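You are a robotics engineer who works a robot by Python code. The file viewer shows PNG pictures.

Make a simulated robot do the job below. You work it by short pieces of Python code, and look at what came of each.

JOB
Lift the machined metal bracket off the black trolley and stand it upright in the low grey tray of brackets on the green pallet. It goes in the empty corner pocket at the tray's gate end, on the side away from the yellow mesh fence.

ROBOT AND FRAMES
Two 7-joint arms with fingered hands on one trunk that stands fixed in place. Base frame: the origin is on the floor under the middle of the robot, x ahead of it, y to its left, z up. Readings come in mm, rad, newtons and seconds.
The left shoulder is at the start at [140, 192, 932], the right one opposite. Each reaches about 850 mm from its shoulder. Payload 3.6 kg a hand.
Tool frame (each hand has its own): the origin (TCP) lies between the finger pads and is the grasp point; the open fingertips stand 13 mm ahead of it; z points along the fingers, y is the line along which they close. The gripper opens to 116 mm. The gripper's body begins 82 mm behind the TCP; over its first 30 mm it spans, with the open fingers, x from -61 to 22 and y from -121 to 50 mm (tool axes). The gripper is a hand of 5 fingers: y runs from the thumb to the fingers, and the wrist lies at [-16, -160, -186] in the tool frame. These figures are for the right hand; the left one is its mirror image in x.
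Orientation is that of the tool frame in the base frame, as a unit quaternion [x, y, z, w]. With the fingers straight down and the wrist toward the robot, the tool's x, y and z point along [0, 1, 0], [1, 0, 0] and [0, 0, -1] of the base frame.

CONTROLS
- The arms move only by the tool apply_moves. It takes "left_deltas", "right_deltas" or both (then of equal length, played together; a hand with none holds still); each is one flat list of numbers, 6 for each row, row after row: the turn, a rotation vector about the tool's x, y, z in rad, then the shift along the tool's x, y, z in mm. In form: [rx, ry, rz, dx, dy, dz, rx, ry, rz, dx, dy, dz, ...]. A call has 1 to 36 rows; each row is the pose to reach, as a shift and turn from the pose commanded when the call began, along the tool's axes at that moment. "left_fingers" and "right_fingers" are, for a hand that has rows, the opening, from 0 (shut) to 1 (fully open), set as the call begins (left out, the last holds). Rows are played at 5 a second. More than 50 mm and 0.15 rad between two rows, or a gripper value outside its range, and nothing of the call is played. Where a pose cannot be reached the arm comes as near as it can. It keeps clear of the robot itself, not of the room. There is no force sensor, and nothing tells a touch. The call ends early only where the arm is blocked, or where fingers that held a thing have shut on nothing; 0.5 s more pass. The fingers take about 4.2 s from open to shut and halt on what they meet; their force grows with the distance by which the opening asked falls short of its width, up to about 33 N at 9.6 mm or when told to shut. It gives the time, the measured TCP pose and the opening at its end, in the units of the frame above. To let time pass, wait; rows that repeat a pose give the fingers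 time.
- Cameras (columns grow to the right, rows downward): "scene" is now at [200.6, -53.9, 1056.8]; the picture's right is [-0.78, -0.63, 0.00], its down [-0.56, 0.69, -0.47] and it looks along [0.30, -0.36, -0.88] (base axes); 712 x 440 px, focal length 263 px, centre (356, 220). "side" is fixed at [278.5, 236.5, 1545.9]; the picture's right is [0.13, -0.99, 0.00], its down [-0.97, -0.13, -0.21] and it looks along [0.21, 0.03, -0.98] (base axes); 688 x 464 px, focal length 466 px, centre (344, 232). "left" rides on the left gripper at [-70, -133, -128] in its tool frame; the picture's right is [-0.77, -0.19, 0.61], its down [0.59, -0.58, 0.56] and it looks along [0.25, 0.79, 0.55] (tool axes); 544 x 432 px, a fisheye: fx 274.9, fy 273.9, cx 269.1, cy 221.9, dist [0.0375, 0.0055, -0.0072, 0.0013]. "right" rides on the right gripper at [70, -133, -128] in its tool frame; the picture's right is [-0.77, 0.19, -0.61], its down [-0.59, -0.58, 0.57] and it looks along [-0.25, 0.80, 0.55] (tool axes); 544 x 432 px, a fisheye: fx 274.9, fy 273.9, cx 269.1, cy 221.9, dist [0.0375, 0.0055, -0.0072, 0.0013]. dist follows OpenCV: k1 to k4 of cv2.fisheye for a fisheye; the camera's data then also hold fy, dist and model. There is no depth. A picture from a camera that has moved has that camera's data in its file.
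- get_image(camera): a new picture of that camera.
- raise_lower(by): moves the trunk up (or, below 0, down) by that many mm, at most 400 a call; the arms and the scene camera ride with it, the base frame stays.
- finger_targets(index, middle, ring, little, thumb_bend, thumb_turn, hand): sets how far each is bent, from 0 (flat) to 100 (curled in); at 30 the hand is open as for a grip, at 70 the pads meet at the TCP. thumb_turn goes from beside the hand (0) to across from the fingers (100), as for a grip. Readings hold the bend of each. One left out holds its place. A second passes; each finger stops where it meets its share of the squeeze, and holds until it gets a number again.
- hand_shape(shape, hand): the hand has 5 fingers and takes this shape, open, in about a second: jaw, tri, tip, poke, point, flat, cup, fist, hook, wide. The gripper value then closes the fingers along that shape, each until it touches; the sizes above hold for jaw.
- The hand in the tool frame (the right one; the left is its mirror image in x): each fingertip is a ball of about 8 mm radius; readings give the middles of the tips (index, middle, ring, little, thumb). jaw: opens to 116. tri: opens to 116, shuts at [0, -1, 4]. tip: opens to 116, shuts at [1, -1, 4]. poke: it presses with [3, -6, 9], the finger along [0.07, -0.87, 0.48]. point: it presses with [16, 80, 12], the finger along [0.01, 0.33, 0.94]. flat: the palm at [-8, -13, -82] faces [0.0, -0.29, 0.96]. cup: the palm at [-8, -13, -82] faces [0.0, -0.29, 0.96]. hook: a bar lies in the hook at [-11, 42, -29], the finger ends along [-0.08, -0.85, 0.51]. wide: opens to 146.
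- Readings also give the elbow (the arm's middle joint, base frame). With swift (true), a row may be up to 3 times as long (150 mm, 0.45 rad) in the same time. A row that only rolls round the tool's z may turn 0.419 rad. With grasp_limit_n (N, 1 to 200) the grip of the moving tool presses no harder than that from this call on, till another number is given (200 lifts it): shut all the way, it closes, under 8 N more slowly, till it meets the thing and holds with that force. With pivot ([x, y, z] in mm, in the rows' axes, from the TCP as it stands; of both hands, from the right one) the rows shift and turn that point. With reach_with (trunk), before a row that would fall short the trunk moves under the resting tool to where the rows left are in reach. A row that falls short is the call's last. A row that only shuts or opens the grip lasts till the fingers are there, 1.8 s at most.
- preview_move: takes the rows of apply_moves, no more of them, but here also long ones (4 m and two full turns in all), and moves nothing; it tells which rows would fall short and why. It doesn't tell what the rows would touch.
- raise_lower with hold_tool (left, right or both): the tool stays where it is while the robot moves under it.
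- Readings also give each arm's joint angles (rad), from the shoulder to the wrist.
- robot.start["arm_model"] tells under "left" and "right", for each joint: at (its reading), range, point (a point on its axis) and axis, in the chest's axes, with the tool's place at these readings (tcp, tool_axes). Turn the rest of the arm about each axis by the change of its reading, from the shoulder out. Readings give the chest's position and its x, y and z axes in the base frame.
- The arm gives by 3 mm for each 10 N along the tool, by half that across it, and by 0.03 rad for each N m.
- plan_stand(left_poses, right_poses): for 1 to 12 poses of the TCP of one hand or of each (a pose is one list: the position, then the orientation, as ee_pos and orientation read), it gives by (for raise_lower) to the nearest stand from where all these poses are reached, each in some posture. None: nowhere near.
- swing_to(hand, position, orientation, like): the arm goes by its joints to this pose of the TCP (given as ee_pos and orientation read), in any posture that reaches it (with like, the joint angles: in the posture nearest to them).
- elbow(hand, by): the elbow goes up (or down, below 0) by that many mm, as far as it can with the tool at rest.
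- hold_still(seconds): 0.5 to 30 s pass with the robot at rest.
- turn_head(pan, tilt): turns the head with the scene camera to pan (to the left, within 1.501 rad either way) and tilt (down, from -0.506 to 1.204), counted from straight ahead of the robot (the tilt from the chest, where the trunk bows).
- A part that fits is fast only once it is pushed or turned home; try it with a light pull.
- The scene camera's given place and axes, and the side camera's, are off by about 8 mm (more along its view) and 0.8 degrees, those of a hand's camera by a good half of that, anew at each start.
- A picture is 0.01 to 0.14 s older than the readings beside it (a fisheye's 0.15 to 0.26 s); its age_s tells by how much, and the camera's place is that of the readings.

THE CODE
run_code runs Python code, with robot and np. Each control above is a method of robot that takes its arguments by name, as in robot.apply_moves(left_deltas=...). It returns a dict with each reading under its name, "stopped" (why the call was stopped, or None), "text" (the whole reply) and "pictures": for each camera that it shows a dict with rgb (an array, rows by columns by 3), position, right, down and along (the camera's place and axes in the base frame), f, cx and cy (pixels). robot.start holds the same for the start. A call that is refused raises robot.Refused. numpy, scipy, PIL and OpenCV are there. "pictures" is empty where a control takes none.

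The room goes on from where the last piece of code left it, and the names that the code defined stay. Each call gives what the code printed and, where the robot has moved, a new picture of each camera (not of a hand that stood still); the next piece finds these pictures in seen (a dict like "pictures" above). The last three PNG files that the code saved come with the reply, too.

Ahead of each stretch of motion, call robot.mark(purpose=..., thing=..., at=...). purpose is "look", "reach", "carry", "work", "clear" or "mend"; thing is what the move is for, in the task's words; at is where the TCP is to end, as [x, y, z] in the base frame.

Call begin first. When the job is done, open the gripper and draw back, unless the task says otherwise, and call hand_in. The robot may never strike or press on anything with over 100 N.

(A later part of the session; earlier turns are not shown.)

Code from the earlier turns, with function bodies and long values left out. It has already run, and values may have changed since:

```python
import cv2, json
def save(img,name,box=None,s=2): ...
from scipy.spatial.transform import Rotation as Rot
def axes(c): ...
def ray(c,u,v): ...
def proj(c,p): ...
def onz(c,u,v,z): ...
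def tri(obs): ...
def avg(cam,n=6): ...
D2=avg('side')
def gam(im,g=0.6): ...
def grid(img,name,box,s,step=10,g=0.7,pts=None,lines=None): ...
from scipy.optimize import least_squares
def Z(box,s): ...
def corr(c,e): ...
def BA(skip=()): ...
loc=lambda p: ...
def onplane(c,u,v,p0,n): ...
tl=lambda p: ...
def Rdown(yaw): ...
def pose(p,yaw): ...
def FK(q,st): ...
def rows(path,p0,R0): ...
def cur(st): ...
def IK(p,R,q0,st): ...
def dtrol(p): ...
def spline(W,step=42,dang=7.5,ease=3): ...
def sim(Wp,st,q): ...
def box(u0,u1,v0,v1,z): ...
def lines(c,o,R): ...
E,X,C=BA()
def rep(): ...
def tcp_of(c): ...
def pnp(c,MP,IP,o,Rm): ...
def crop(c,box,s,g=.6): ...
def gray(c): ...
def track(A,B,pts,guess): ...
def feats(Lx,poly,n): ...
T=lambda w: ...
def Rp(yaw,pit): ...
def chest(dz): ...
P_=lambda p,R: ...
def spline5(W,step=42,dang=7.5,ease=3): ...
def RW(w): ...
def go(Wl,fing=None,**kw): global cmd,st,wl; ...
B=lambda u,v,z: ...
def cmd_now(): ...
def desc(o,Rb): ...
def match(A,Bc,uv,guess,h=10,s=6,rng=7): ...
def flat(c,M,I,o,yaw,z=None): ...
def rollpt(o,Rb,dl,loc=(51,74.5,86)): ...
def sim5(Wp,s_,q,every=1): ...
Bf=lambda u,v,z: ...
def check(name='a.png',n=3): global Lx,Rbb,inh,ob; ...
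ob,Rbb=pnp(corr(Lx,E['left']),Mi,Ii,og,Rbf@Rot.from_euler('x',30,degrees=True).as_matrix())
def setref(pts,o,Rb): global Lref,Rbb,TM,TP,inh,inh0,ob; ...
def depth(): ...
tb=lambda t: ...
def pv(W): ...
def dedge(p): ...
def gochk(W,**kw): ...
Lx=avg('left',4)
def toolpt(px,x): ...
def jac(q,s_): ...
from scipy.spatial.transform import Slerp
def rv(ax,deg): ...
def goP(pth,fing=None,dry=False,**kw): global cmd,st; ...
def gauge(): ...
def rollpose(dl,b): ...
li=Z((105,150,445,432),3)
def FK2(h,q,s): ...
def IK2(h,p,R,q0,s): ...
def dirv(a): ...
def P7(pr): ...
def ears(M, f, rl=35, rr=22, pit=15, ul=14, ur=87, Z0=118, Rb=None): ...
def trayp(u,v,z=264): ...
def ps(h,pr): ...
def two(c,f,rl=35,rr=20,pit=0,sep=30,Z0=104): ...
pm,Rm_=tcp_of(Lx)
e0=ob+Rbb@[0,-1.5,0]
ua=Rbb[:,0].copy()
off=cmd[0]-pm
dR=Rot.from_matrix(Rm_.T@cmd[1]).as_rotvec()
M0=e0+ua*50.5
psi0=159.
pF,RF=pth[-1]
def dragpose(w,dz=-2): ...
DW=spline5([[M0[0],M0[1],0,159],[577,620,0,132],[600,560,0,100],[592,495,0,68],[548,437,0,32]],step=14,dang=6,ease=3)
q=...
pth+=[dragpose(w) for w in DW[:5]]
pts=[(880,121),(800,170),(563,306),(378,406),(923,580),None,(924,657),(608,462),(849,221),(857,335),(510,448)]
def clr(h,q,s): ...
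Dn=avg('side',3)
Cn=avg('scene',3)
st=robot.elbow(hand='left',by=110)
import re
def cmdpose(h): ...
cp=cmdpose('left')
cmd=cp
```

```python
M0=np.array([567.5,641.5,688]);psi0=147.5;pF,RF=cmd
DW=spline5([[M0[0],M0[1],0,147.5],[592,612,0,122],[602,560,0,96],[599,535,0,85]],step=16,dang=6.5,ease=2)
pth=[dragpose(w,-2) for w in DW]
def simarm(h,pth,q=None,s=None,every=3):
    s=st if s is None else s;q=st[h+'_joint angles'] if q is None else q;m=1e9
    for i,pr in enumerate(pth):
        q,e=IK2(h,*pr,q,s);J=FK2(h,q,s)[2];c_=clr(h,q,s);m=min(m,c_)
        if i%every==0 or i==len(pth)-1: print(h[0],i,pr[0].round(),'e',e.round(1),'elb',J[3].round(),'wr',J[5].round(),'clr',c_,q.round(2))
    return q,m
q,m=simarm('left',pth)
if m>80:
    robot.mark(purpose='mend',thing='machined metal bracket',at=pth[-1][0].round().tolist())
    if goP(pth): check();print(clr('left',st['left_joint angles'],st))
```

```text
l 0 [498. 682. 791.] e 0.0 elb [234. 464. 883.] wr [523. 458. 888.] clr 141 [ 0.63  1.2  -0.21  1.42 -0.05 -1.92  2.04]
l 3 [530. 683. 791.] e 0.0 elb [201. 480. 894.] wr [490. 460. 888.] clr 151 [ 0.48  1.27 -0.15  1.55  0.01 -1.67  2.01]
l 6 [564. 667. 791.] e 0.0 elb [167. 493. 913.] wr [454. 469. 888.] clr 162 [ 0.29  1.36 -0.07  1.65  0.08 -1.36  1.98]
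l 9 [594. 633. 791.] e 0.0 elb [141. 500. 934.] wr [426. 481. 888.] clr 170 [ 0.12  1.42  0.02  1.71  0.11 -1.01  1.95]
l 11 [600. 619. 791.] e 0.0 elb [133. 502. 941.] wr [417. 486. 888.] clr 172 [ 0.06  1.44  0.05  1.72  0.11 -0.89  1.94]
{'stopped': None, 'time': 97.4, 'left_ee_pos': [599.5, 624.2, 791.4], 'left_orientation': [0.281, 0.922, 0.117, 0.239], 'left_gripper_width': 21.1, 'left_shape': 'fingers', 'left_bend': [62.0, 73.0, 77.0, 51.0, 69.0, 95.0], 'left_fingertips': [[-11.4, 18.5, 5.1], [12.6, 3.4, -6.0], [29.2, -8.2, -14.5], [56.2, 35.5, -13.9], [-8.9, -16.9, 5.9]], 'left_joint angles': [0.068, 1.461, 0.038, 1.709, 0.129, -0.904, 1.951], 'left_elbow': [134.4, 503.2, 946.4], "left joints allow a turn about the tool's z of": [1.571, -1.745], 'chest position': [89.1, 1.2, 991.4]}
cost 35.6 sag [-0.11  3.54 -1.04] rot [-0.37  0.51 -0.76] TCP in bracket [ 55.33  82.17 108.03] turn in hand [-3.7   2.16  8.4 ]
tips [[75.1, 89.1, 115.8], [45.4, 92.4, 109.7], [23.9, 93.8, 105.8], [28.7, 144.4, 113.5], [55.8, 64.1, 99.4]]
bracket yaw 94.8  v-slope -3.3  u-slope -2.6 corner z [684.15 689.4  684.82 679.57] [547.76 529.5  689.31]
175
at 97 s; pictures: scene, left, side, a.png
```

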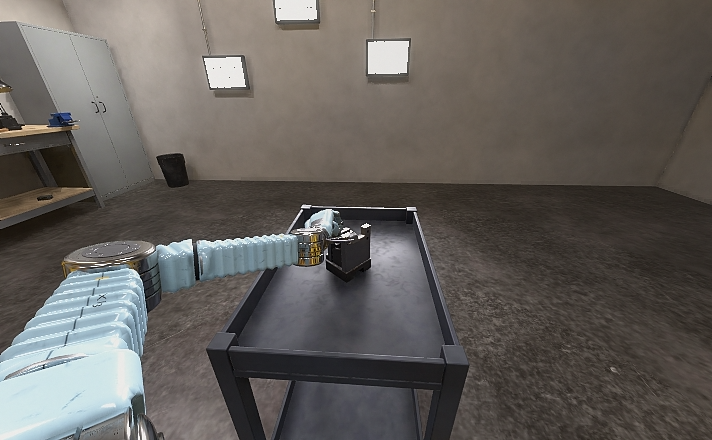

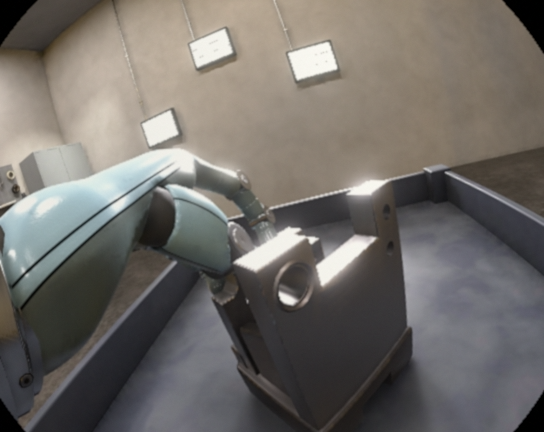

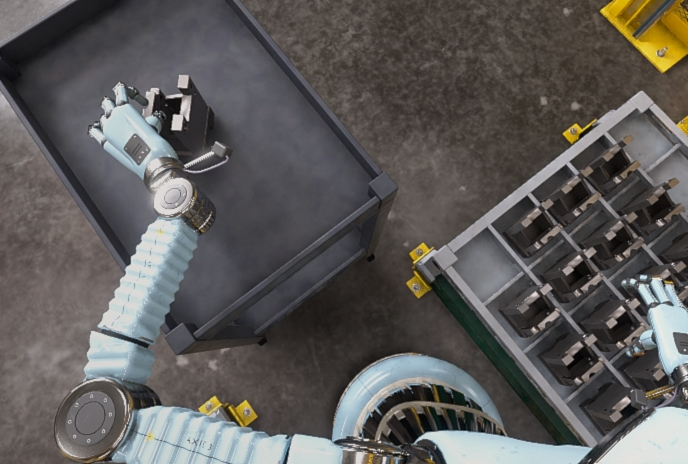

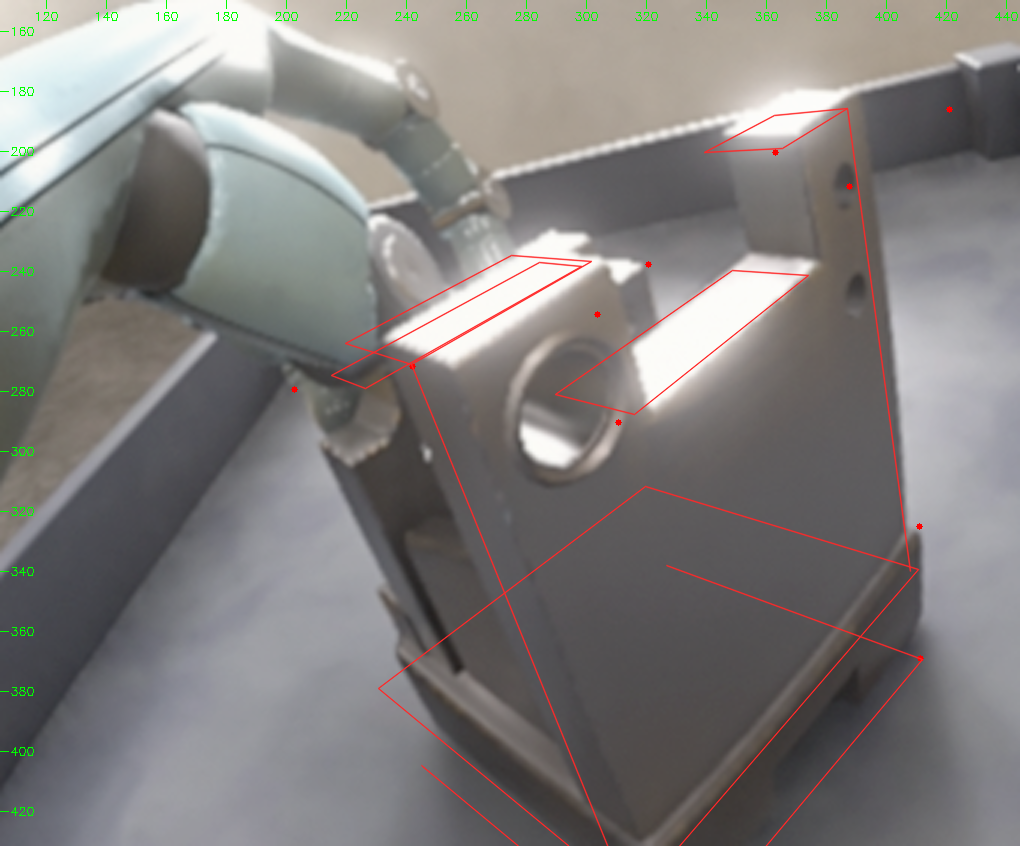

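```python
pts=[(858,93),(805,133),(604,262),(455,365),(921,531),(645,832),(923,612),(650,407),(845,184),(856,296),(564,408)]
setref(pts,np.array([555,535,688.]),rv([0,0,1],8));M0=ob+Rbb@[50.5,-1.5,0];M0[2]=688;print('M',M0)
psi0=np.degrees(np.arctan2(Rbb[1,1],Rbb[0,1]));pF,RF=cmd
c=corr(Lx,E['left'])
for nm,px,(p0_,n_) in (('wall top outer at B',(408,535),(ob+66.5*Rbb[:,1],Rbb[:,1])),('wall foot at B',(463,672),(ob+66.5*Rbb[:,1],Rbb[:,1])),('B corner top',(350,462),(ob+66.5*Rbb[:,1],Rbb[:,1]))):
    print(nm,(onplane(c,*li(*px),p0_,n_)-ob)@Rbb)
Dn=avg('side',4);Cn=avg('scene',4)
grid(Dn['rgb'],'b.png',(110,55,240,165),9,10,g=0.6);grid(Cn['rgb'],'c.png',(310,210,390,290),12,10,g=0.5)
DW=spline5([[M0[0],M0[1],0,psi0],[598,490,0,72],[548,432,0,40]],step=16,dang=6.5,ease=2)
pth=[dragpose(w,0) for w in DW];q,m=simarm('left',pth)
def interp(a,b,n):
    sl=Slerp([0,1],Rot.from_matrix([a[1],b[1]]));return [(a[0]+(b[0]-a[0])*t,sl(t).as_matrix()) for t in np.linspace(0,1,n+1)[1:]]
def EL(M,f): return ears(M,f,38,18,18)[0]
def ER(M,f): return ears(M,f,38,18,3)[1]
q,m=simarm('left',interp(pth[-1],EL([548,432,688],42),8),q)
CW=spline5([[548,432,688,42],[548,425,780,40],[520,280,790,22],[490,120,780,0],[470,0,700,-20],[464,-70,500,-38],[464,-84,380,-42],[464,-84,264,-42]],step=30,dang=5,ease=0)
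simarm('left',[EL(w[:3],w[3]) for w in CW],q,chest(20))
qr=IK2('right',*ER([464,-84,264],-42),[0.3,0.3,-0.5,1.6,0,-1,0],chest(20))[0]
simarm('right',[ER(w[:3],w[3]) for w in CW[::-1]],qr,chest(20))
```

```text
rms 1.3
bracket yaw 92.1  v-slope -0.1  u-slope 0.7 corner z [684.03 684.18 685.47 685.31] [561.59 542.95 684.18]
TCP [ 42.87  77.69 105.32] [[62.7, 85.9, 111.5], [32.6, 87.6, 107.0], [10.8, 87.8, 104.3], [13.6, 138.9, 108.9], [43.8, 59.2, 97.7]]
M [612.11 543.28 688.  ]
wall top outer at B [ 5.2  66.5  79.08]
wall foot at B [ 1.93 66.5  32.84]
B corner top [  0.58  66.5  103.38]
l 0 [602. 614. 791.] e 0.0 elb [132. 504. 945.] wr [415. 487. 888.] clr 173 [ 0.04  1.46  0.06  1.73  0.12 -0.86  1.96]
l 3 [611. 576. 791.] e 0.0 elb [118. 506. 958.] wr [399. 498. 888.] clr 176 [-0.09  1.49  0.13  1.74  0.12 -0.59  1.93]
l 6 [613. 531. 791.] e 0.0 elb [111. 507. 973.] wr [387. 523. 888.] clr 181 [-0.19  1.53  0.18  1.68  0.1  -0.2   1.89]
l 9 [602. 492. 791.] e 0.0 elb [112. 507. 982.] wr [383. 547. 888.] clr 188 [-0.21  1.56  0.17  1.6   0.07  0.16  1.86]
l 10 [600. 488. 791.] e 0.0 elb [113. 507. 983.] wr [383. 550. 888.] clr 189 [-0.21  1.57  0.16  1.58  0.07  0.2   1.86]
l 0 [591. 485. 793.] e 0.0 elb [ 95. 507. 979.] wr [369. 531. 888.] clr 179 [-0.32  1.52  0.28  1.69  0.08  0.06  1.87]
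l 3 [564. 477. 800.] e 0.0 elb [ 54. 501. 954.] wr [334. 472. 889.] clr 155 [-0.44  1.37  0.44  1.98  0.11 -0.36  1.92]
l 6 [537. 468. 807.] e 0.0 elb [ 37. 493. 924.] wr [314. 412. 896.] clr 154 [-0.4   1.26  0.46  2.22  0.09 -0.79  2.02]
l 7 [527. 466. 809.] e 0.0 elb [ 38. 492. 915.] wr [310. 393. 900.] clr 158 [-0.37  1.24  0.44  2.29  0.08 -0.94  2.06]
l 0 [527. 465. 839.] e 0.0 elb [ 39. 493. 911.] wr [310. 393. 929.] clr 186 [-0.47  1.26  0.76  2.36  0.32 -0.98  1.95]
l 3 [526. 436. 906.] e 0.0 elb [ 43. 496. 937.] wr [303. 384. 997.] clr 232 [-0.52  1.32  1.04  2.4   0.63 -1.02  1.81]
l 6 [516. 352. 911.] e 11.0 elb [  42.  487. 1040.] wr [ 295.  351. 1005.] clr 267 [-1.12  1.46  1.44  2.48  0.53 -0.77  2.13]
l 9 [507. 266. 910.] e 35.6 elb [  71.  490. 1046.] wr [ 310.  330. 1014.] clr 276 [-1.12  1.56  1.49  2.48  0.65 -0.65  2.02]
l 12 [499. 179. 903.] e 48.6 elb [ 124.  490. 1053.] wr [ 332.  293. 1011.] clr 276 [-1.12  1.73  1.52  2.48  0.66 -0.58  2.02]
l 15 [493.  96. 875.] e 46.3 elb [ 200.  476. 1055.] wr [352. 244. 974.] clr 245 [-1.12  1.97  1.41  2.48  0.31 -0.55  2.28]
l 18 [490.  29. 815.] e 19.5 elb [ 283.  437. 1046.] wr [349. 196. 901.] clr 197 [-1.12  2.27  1.14  2.48 -0.27 -0.7   2.7 ]
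l 21 [492. -11. 735.] e 9.1 elb [ 342.  388. 1033.] wr [357. 179. 834.] clr 154 [-1.12  2.54  0.91  2.36 -0.64 -0.8   2.97]
l 24 [493. -38. 649.] e 79.9 elb [ 341.  388. 1033.] wr [373. 190. 824.] clr 133 [-1.12  2.54  0.88  2.29 -0.71 -0.62  2.97]
l 27 [495. -55. 562.] e 152.9 elb [ 341.  389. 1032.] wr [376. 203. 813.] clr 116 [-1.12  2.54  0.83  2.26 -0.77 -0.53  2.97]
l 30 [495. -60. 474.] e 223.9 elb [ 340.  391. 1030.] wr [374. 218. 801.] clr 102 [-1.12  2.54  0.76  2.23 -0.82 -0.5   2.97]
l 33 [495. -60. 385.] e 295.4 elb [ 339.  392. 1029.] wr [371. 233. 790.] clr 89 [-1.12  2.54  0.69  2.21 -0.84 -0.48  2.97]
r 0 [ 445. -118.  386.] e 0.0 elb [  35. -188.  651.] wr [272. -56. 550.] clr 350 [-0.02  0.03 -0.48  1.65 -1.11 -0.94  1.82]
r 3 [ 445. -118.  474.] e 0.0 elb [  14. -187.  658.] wr [272. -56. 638.] clr 350 [-0.08  0.03 -0.51  1.99 -0.99 -1.1   1.53]
r 6 [ 446. -113.  563.] e 0.0 elb [  17. -176.  658.] wr [271. -56. 727.] clr 350 [-0.07 -0.01 -0.55  2.28 -0.93 -1.28  1.26]
r 9 [ 448. -100.  650.] e 2.3 elb [ 10. -66. 689.] wr [271. -54. 813.] clr 355 [-0.16 -0.37 -0.55  2.48 -0.94 -1.22  0.74]
r 12 [454. -78. 735.] e 35.8 elb [116. -59. 668.] wr [295. -17. 891.] clr 340 [ 0.27 -0.37 -0.62  2.48 -1.07 -1.66  0.61]
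r 15 [464. -42. 816.] e 42.4 elb [221. -44. 690.] wr [305.  -9. 964.] clr 344 [ 0.7  -0.37 -0.53  2.48 -0.99 -1.98  0.44]
r 18 [481.  20. 876.] e 51.6 elb [253. -37. 706.] wr [308. -11. 989.] clr 335 [ 0.83 -0.37 -0.47  2.48 -0.76 -1.98  0.4 ]
r 21 [504. 103. 904.] e 48.4 elb [296. -25. 739.] wr [ 344.   22. 1020.] clr 301 [ 1.05 -0.37 -0.37  2.29 -0.47 -1.98  0.47]
r 24 [528. 193. 911.] e 12.3 elb [338.  -7. 793.] wr [ 386.   81. 1065.] clr 269 [ 1.32 -0.37 -0.28  1.99 -0.2  -1.98  0.57]
r 27 [551. 284. 911.] e 0.0 elb [356.   6. 833.] wr [ 430.  146. 1075.] clr 257 [ 1.49 -0.37 -0.24  1.64  0.01 -1.77  0.6 ]
r 30 [573. 375. 907.] e 0.0 elb [368.  22. 888.] wr [ 479.  218. 1071.] clr 257 [ 1.72 -0.37 -0.19  1.17  0.21 -1.43  0.55]
r 33 [579. 409. 839.] e 0.0 elb [365.  21. 877.] wr [ 500.  243. 1003.] clr 223 [ 1.67 -0.37 -0.28  0.98  0.31 -1.19  0.48]
at 97 s; pictures: b.png, c.png
```

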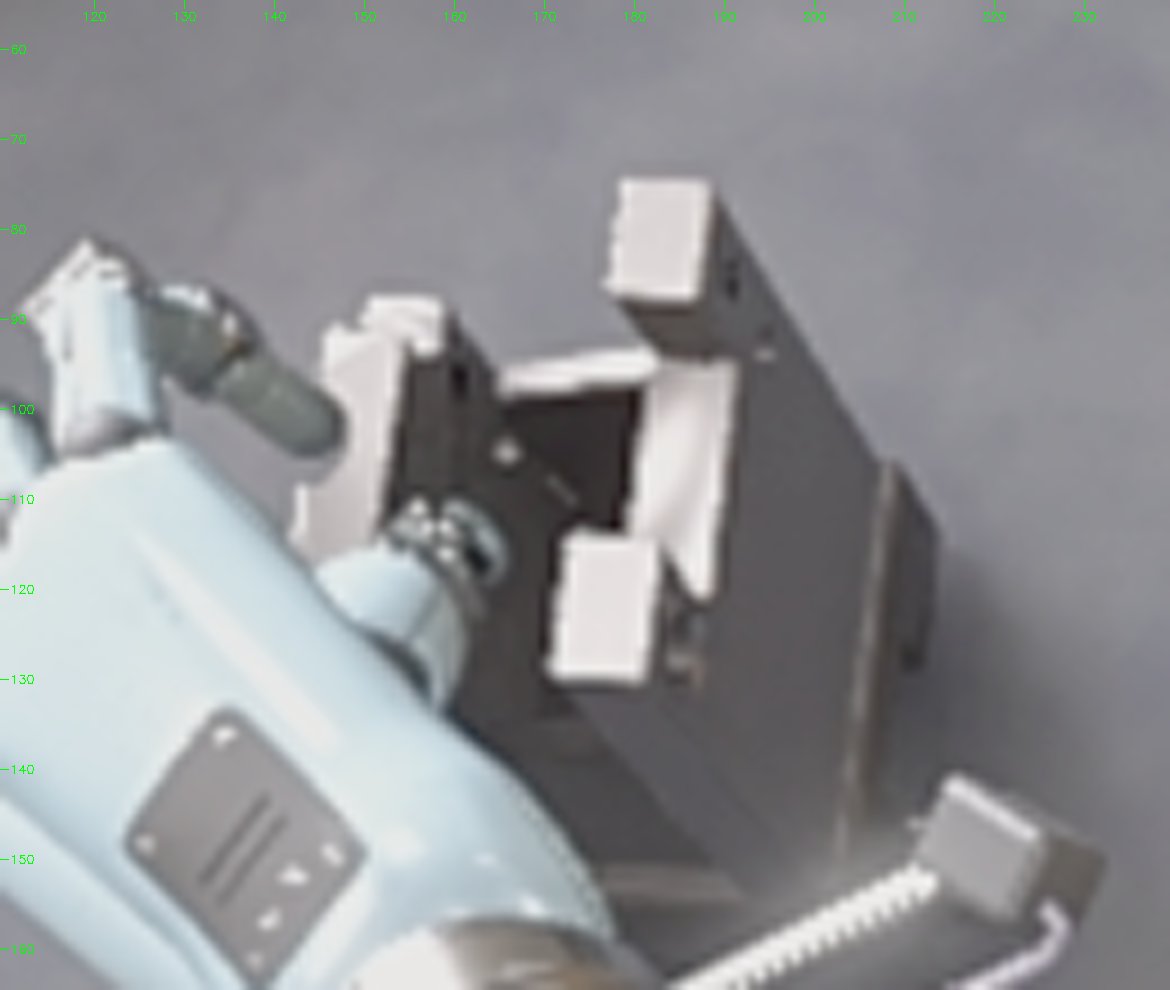

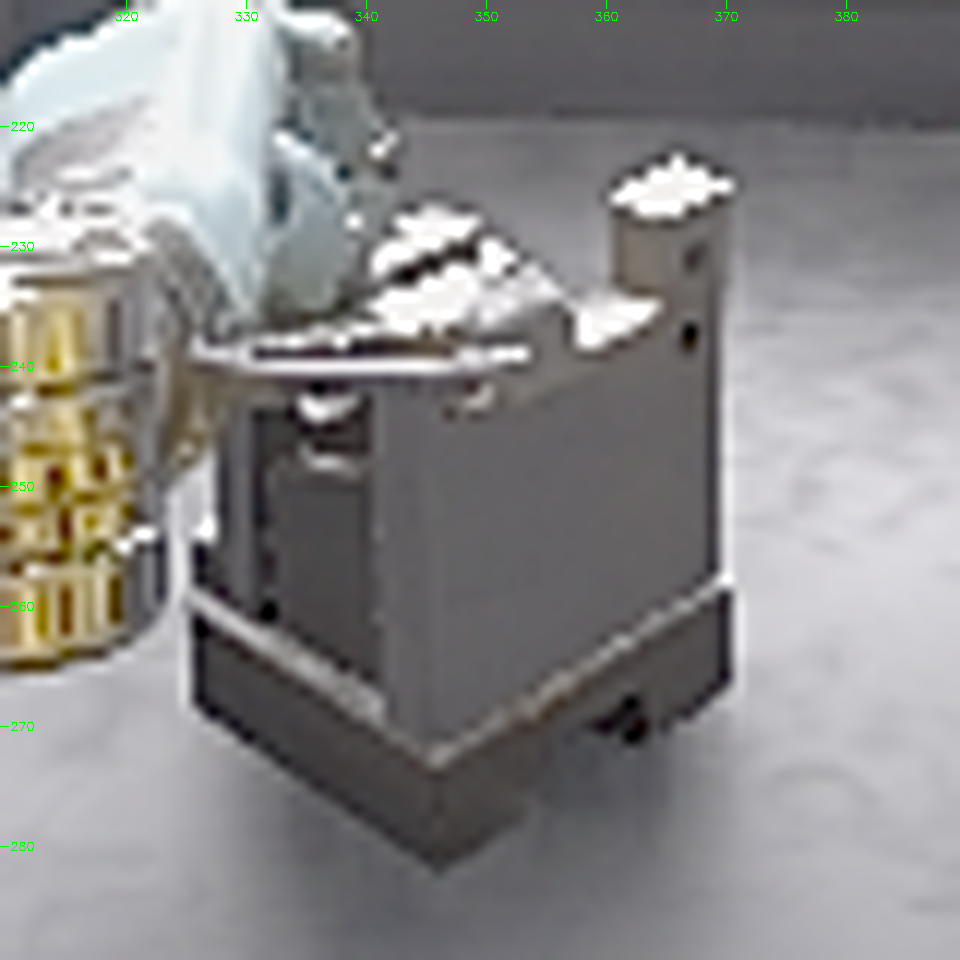

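```python
cmdR=cmdpose('right');print(cmdR[0])
def pv2(PL,PR,n=1200):
    k={}
    if PL: k['left_deltas']=rows(PL,*cmd)
    if PR: k['right_deltas']=rows(PR,*cmdR)
    t=robot.preview_move(**k)['text'];return re.sub(r'\n?(left|right) fingertips at.*','',t)[:n]
up=lambda pr,d:(pr[0]+np.array(d,float),pr[1])
Mg=[560,430,688];fg=38
way=[Mg+[fg],[575,425,775,36],[640,320,785,22],[665,170,785,4],[650,40,740,-12],[590,-50,620,-26],[510,-84,490,-38],[464,-84,400,-42],[464,-84,264,-42]]
PL=[pth[-1],up(EL(Mg,fg),[0,0,40]),up(EL(Mg,fg),[0,0,40]),up(EL(Mg,fg),[0,0,40])]+[EL(w[:3],w[3]) for w in way]
PR=[(np.array([560,-300,720.]),Rdown(5)),(np.array([660,0,880.]),ER(Mg,15)[1]),(np.array([650,250,900.]),ER(Mg,30)[1]),up(ER(Mg,fg),[0,0,50])]+[ER(w[:3],w[3]) for w in way]
print('L',pv2(PL,None));print('both',pv2(PL,PR))
def dense(P,p0,n=6):
    o=[]
    for a in P: o+=interp(p0,a,n);p0=a
    return o
simarm('left',[cmd]+dense(PL,cmd),every=6);simarm('right',[cmdR]+dense(PR,cmdR),every=6)
```

```text
vs reading [0.07 0.22 0.39]
[ 374.19 -325.76  603.72]
L every row is in reach
both every row is in reach
l 0 [600. 619. 791.] e 0.0 elb [134. 504. 944.] wr [417. 486. 888.] clr 173 [ 0.05  1.46  0.05  1.72  0.12 -0.89  1.96]
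l 6 [600. 488. 791.] e 0.0 elb [113. 507. 983.] wr [383. 550. 888.] clr 189 [-0.21  1.56  0.16  1.58  0.07  0.2   1.86]
l 12 [542. 465. 849.] e 0.0 elb [ 47. 501. 966.] wr [320. 408. 940.] clr 198 [-0.5   1.38  0.62  2.25  0.23 -0.84  2.08]
l 18 [542. 465. 849.] e 0.0 elb [ 47. 501. 966.] wr [320. 408. 940.] clr 198 [-0.5   1.38  0.62  2.25  0.23 -0.84  2.08]
l 24 [542. 465. 849.] e 0.0 elb [ 47. 501. 966.] wr [320. 408. 940.] clr 198 [-0.5   1.38  0.62  2.25  0.23 -0.84  2.08]
l 30 [542. 465. 809.] e 0.0 elb [ 48. 499. 941.] wr [320. 408. 900.] clr 158 [-0.41  1.33  0.44  2.22  0.08 -0.82  2.13]
l 36 [558. 461. 896.] e 0.0 elb [ 60. 504. 990.] wr [334. 411. 987.] clr 245 [-0.53  1.45  0.78  2.22  0.43 -0.83  1.98]
l 42 [632. 359. 906.] e 0.0 elb [ 153.  492. 1067.] wr [403. 365. 997.] clr 256 [-0.37  1.85  0.53  2.11  0.35 -0.66  2.29]
l 48 [670. 209. 906.] e 0.0 elb [ 244.  431. 1133.] wr [454. 286. 997.] clr 255 [-0.62  2.27  0.69  2.03  0.06 -0.51  2.78]
l 54 [665.  76. 861.] e 0.0 elb [ 313.  387. 1110.] wr [479. 210. 952.] clr 210 [-0.95  2.51  0.98  1.94 -0.23 -0.49  2.97]
l 60 [614. -18. 741.] e 76.0 elb [ 325.  387. 1080.] wr [439. 192. 900.] clr 167 [-1.12  2.54  1.03  2.06 -0.46 -0.47  2.97]
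l 66 [540. -58. 611.] e 164.7 elb [ 324.  390. 1076.] wr [391. 202. 867.] clr 149 [-1.12  2.54  0.88  2.19 -0.66 -0.47  2.97]
l 72 [495. -60. 521.] e 224.8 elb [ 322.  392. 1074.] wr [365. 218. 847.] clr 138 [-1.12  2.54  0.76  2.24 -0.78 -0.48  2.97]
l 78 [495. -60. 385.] e 334.8 elb [ 321.  394. 1072.] wr [359. 241. 830.] clr 117 [-1.12  2.54  0.66  2.22 -0.83 -0.46  2.97]
r 0 [ 374. -326.  604.] e 0.0 elb [ -68. -392.  818.] wr [ 216. -341.  792.] clr 608 [-0.49  0.7   0.22  2.39  0.45 -0.76  0.37]
r 6 [ 560. -300.  720.] e 0.0 elb [ 155. -450.  814.] wr [ 402. -330.  906.] clr 546 [ 0.27  1.    0.12  2.18  0.74 -1.18  0.46]
r 12 [660.   0. 880.] e 0.0 elb [ 390. -285.  848.] wr [ 514. -112. 1044.] clr 415 [ 1.19  0.57 -0.3   1.9   0.69 -1.52  0.78]
r 18 [650. 250. 900.] e 0.0 elb [ 425. -113.  910.] wr [ 538.  104. 1064.] clr 307 [ 1.56  0.13 -0.54  1.36  0.61 -1.32  0.74]
r 24 [590. 405. 860.] e 0.0 elb [382.  -5. 938.] wr [ 499.  246. 1024.] clr 260 [ 1.73 -0.21 -0.62  0.91  0.56 -1.05  0.72]
r 30 [590. 405. 810.] e 0.0 elb [376.  -8. 910.] wr [499. 246. 974.] clr 220 [ 1.63 -0.23 -0.68  0.9   0.52 -0.97  0.73]
r 36 [604. 399. 897.] e 0.0 elb [386.  -1. 965.] wr [ 508.  243. 1061.] clr 289 [ 1.82 -0.2  -0.57  0.85  0.59 -1.09  0.72]
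r 42 [662. 288. 907.] e 0.0 elb [418. -70. 936.] wr [ 531.  159. 1071.] clr 298 [ 1.67  0.01 -0.57  1.18  0.47 -1.31  0.9 ]
r 48 [676. 133. 907.] e 0.0 elb [ 427. -161.  893.] wr [ 512.   51. 1071.] clr 336 [ 1.48  0.26 -0.52  1.63  0.36 -1.63  1.08]
r 54 [650.   1. 862.] e 0.0 elb [ 397. -241.  839.] wr [ 470.  -32. 1026.] clr 356 [ 1.22  0.44 -0.49  1.99  0.23 -1.84  1.23]
r 60 [581. -88. 742.] e 0.0 elb [ 304. -309.  761.] wr [398. -76. 906.] clr 329 [ 0.82  0.56 -0.6   2.27 -0.05 -1.85  1.44]
r 66 [ 493. -119.  612.] e 0.0 elb [ 198. -327.  715.] wr [316. -70. 776.] clr 330 [ 0.47  0.57 -0.85  2.25 -0.46 -1.78  1.74]
r 72 [ 445. -118.  522.] e 0.0 elb [ 149. -318.  701.] wr [272. -56. 686.] clr 350 [ 0.33  0.52 -0.99  2.04 -0.64 -1.66  1.98]
r 78 [ 445. -118.  386.] e 0.0 elb [ 150. -280.  687.] wr [272. -56. 550.] clr 350 [ 0.35  0.39 -1.06  1.48 -0.73 -1.35  2.3 ]
at 97 s; pictures: scene, side
```

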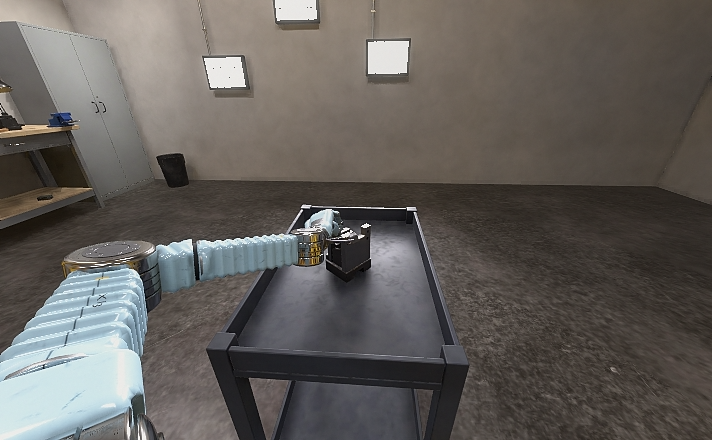

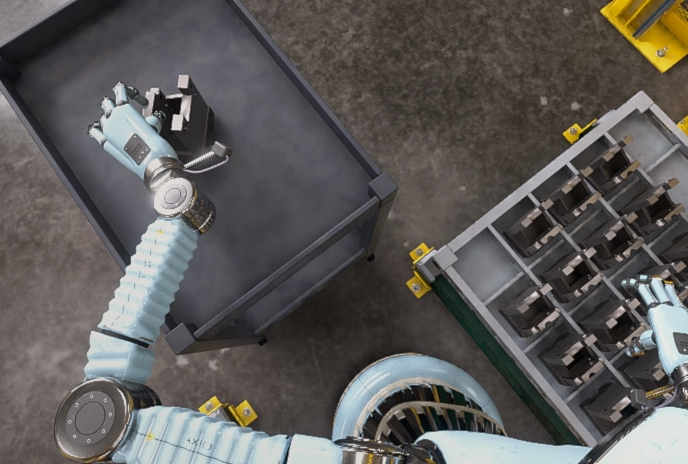

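```python
print('overlap test:',pv2(PL[:4],PR[:3]+[(PL[3][0],Rdown(38))],500))
M0=np.array([610,543,688.])
DW=spline5([[M0[0],M0[1],0,psi0],[602,488,0,68],[558,428,0,39]],step=16,dang=6.5,ease=2)
pth=[dragpose(w,-1) for w in DW];q,m=simarm('left',pth,every=5)
if m>80:
    robot.mark(purpose='mend',thing='machined metal bracket',at=pth[-1][0].round().tolist())
    if goP(pth):
        avg('left',2);Lx=avg('left',4);grid(Lx['rgb'],'a.png',(105,150,445,432),3,20,g=0.7)
        Dn=avg('side',4);Cn=avg('scene',4)
        grid(Dn['rgb'],'b.png',(160,70,310,200),8,10,g=0.6);grid(Cn['rgb'],'c.png',(315,210,415,310),10,10,g=0.5)
```

```text
overlap test: right hand would fall short: row 4 (row 4: the arm would meet the robot's body; short by 81.0 mm and 0.122 rad; no clear posture reaches the last pose from here; it does with the tool turned by [0.524, -0.07, 0.0] rad about the base axes; with reach_with the robot looks for a place from which the rows are in reach)
l 0 [603. 614. 790.] e 0.0 elb [132. 504. 945.] wr [415. 488. 887.] clr 173 [ 0.04  1.46  0.06  1.72  0.12 -0.85  1.95]
l 5 [627. 544. 790.] e 0.0 elb [125. 506. 970.] wr [402. 523. 887.] clr 184 [-0.07  1.54  0.08  1.64  0.12 -0.25  1.89]
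l 10 [613. 481. 790.] e 0.0 elb [126. 507. 982.] wr [397. 548. 887.] clr 191 [-0.1   1.58  0.05  1.56  0.09  0.21  1.85]
{'stopped': None, 'time': 100.0, 'left_ee_pos': [613.7, 486.0, 791.6], 'left_orientation': [0.664, 0.698, -0.004, 0.268], 'left_gripper_width': 21.1, 'left_shape': 'fingers', 'left_bend': [62.0, 73.0, 77.0, 51.0, 69.0, 95.0], 'left_fingertips': [[-11.4, 18.5, 5.1], [13.6, 4.2, -4.8], [29.2, -8.2, -14.5], [56.2, 35.5, -13.9], [-8.9, -17.6, 4.6]], 'left_joint angles': [-0.115, 1.6, 0.061, 1.553, 0.152, 0.204, 1.806], 'left_elbow': [126.9, 505.2, 986.6], "left joints allow a turn about the tool's z of": [0.873, -2.443], 'chest position': [88.9, 0.4, 989.6]}
at 100 s; pictures: scene, left, side, a.png, b.png, c.png
```

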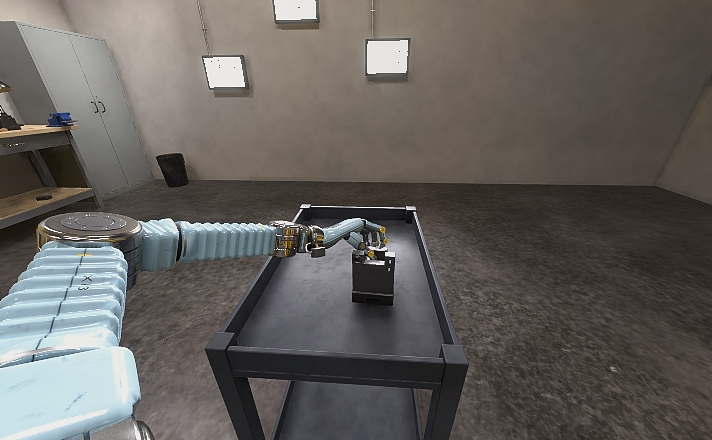

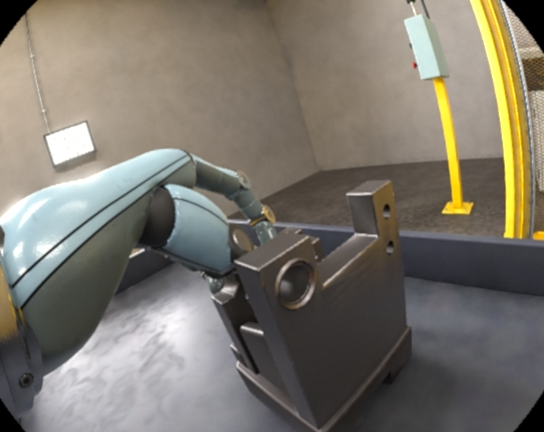

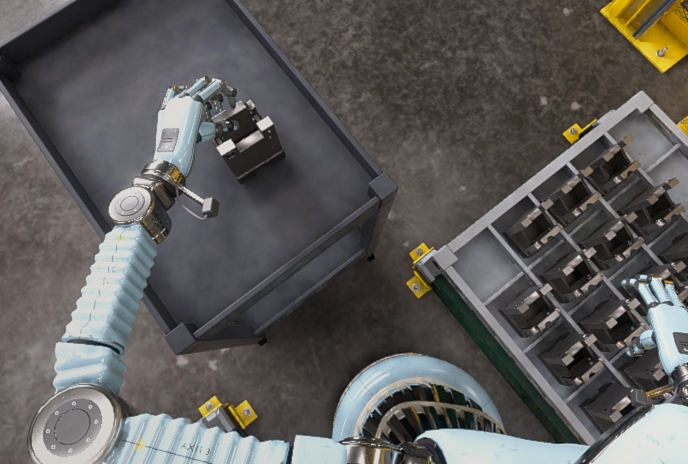

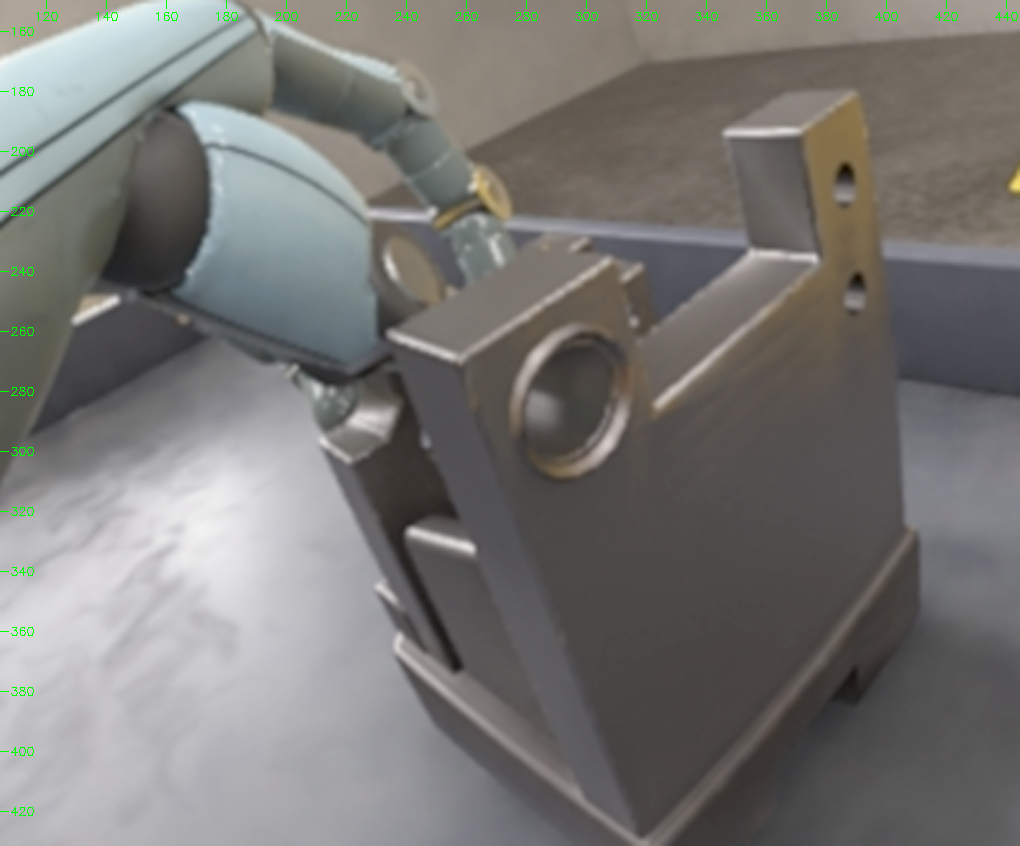

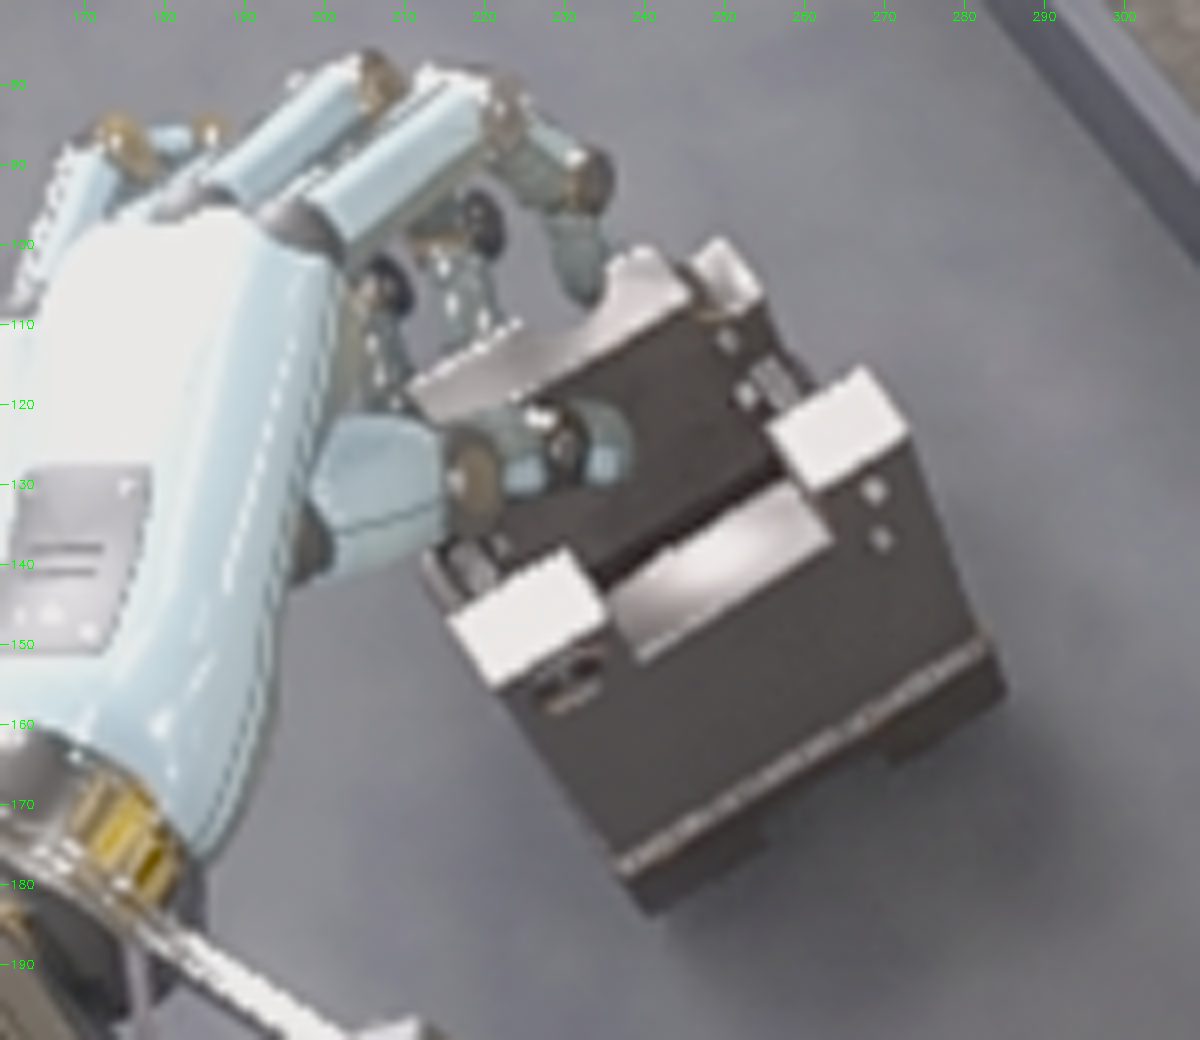

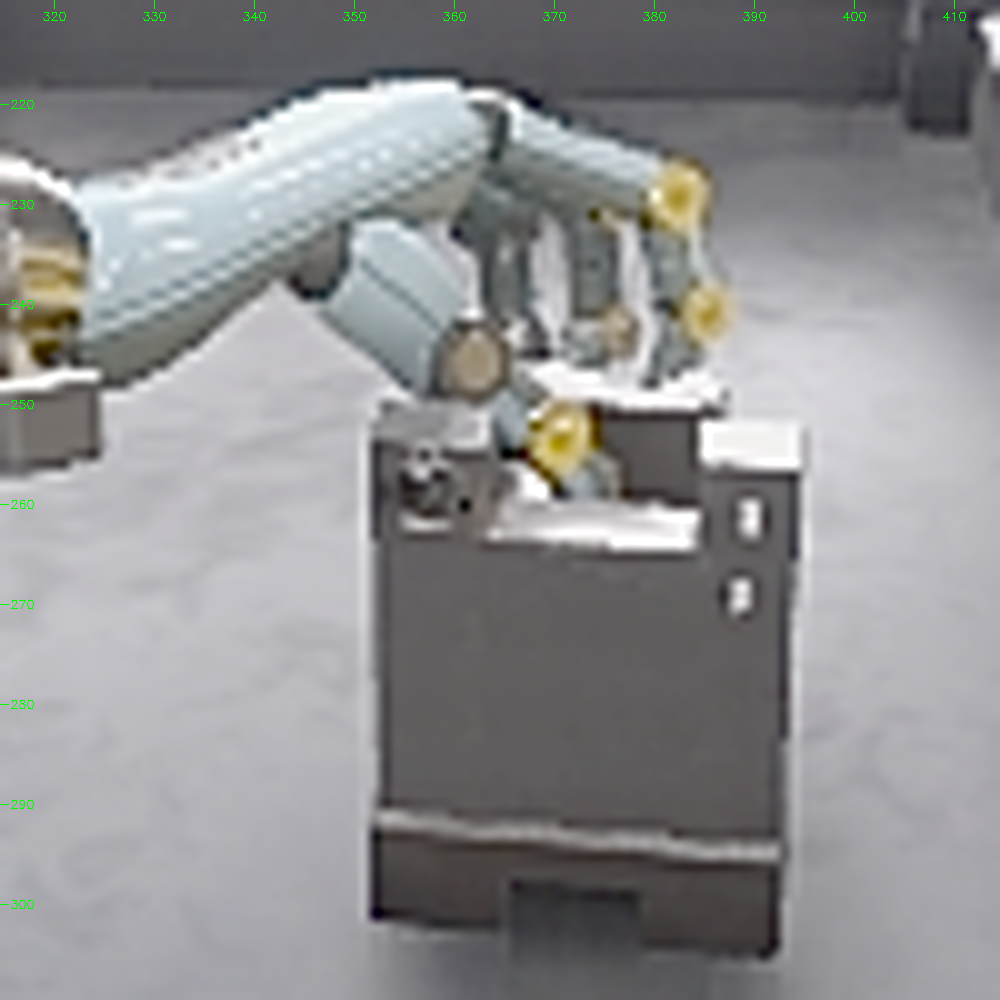

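```python
pts=[(855,93),(804,133),(612,259),(461,361),(915,529),(643,842),(921,610),(654,411),(845,185),(855,293),(570,402)]
setref(pts,np.array([525,470,688.]),rv([0,0,1],-50));print('M left cam',ob+Rbb@[50.5,0,0])
zs=Z((160,70,310,200),8);zc=Z((315,210,415,310),10);cD=corr(Dn,E['side']);cC=corr(Cn,E['scene']);c=corr(Lx,E['left'])
MS=np.array([(0,0,146),(0,17,146),(29,17,146),(29,0,146),(76.3,0,146),(76.3,17,146),(100.5,17,146),(100.5,0,146),(0,-1.5,0),(101.8,-1.5,0),(0,-1.5,32.5),(101.8,-1.5,32.5)])
IS=np.array([zs(*p_) for p_ in [(495,688),(448,620),(567,549),(611,616),(812,491),(767,424),(863,366),(909,432),(650,917),(1008,692),(620,868),(988,642)]])
o_s,R_s=pnp(cD,MS,IS,ob,Rbb);desc(o_s,R_s)
def flatfit(obs,o,yaw,z=688):
    f=lambda x:np.concatenate([(proj(c_,M_@rv([0,0,1],x[2]-90).T+[x[0],x[1],z if z else x[3]])-I_).ravel() for c_,M_,I_ in obs])
    s=least_squares(f,[o[0],o[1],yaw]+([] if z else [o[2]]),loss='soft_l1');print('rms',np.sqrt(np.mean(s.fun**2)).round(2),s.x);return s.x
MC=np.array([(0,-1.5,0),(101.8,-1.5,0),(0,-1.5,32.5),(101.8,-1.5,32.5),(100.5,0,146),(76.3,0,146),(76.3,17,146),(0,0,146)])
IC=np.array([zc(*p_) for p_ in [(369,918),(778,958),(372,816),(783,853),(804,471),(701,465),(700,420),(372,445)]])
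flatfit([(cD,MS,IS)],ob,40);flatfit([(cC,MC,IC)],ob,40);xb=flatfit([(cD,MS,IS),(cC,MC,IC)],ob,40,z=None)
oS=np.array([xb[0],xb[1],xb[3]]);RS=rv([0,0,1],xb[2]-90)
for nm,px in (('left wall outer@B',(446,555)),('left wall inner@B',(472,538)),('right wall inner@B',(748,372)),('right wall outer@B',(772,355))):
    print(nm,(onplane(cD,*zs(*px),oS+66.5*RS[:,1],RS[:,1])-oS)@RS)
for px in ((408,530),(474,548)):
    print('left wall top',[((onplane(c,*li(*px),ob+u_*Rbb[:,0],Rbb[:,0])-ob)@Rbb).round(1).tolist() for u_ in (3,6,9)])
pL,RL=tcp_of(Lx);tipsW=np.array(st['left_fingertips'])@RL.T+pL
grid(Dn['rgb'],'b.png',(160,70,310,200),8,10,g=0.6,lines=lines(cD,oS,RS),pts=proj(cD,tipsW));grid(Cn['rgb'],'c.png',(315,210,415,310),10,10,g=0.5,lines=lines(cC,oS,RS),pts=proj(cC,tipsW))
print('tips by fixed cams',((tipsW-oS)@RS).round(1).tolist(),pL,st['left_ee_pos'])
```

```text
rms 1.33
bracket yaw 40.4  v-slope 0.0  u-slope 0.4 corner z [685.3  685.23 685.89 685.97] [526.45 469.58 685.23]
TCP [ 45.31  78.66 104.12] [[65.3, 86.4, 110.4], [35.6, 90.1, 104.6], [13.5, 89.6, 102.7], [17.6, 140.6, 107.1], [44.8, 59.5, 97.4]]
M left cam [559.18 431.12 685.56]
rms 0.26
bracket yaw 41.5  v-slope -0.1  u-slope -0.3 corner z [686.81 687.03 686.52 686.3 ] [525.45 471.54 687.02]
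rms 0.29 [525.63 471.1   41.32]
rms 0.4 [524.4  470.16  41.19]
rms 0.33 [526.36 471.7   41.31 685.96]
left wall outer@B [ 6.55 66.5  75.38]
left wall inner@B [13.51 66.5  75.85]
right wall inner@B [86.32 66.5  75.04]
right wall outer@B [92.95 66.5  76.  ]
left wall top [[3.0, 52.5, 90.6], [6.0, 61.8, 83.6], [9.0, 71.1, 76.7]]
left wall top [[3.0, 24.2, 100.6], [6.0, 31.5, 94.4], [9.0, 38.8, 88.2]]
tips by fixed cams [[67.6, 83.9, 110.2], [38.0, 88.1, 104.1], [15.9, 87.9, 102.2], [20.8, 138.9, 106.6], [46.7, 57.4, 97.1]] [615.21 486.52 789.71] [613.7, 486.0, 791.6]
at 100 s; pictures: b.png, c.png
```

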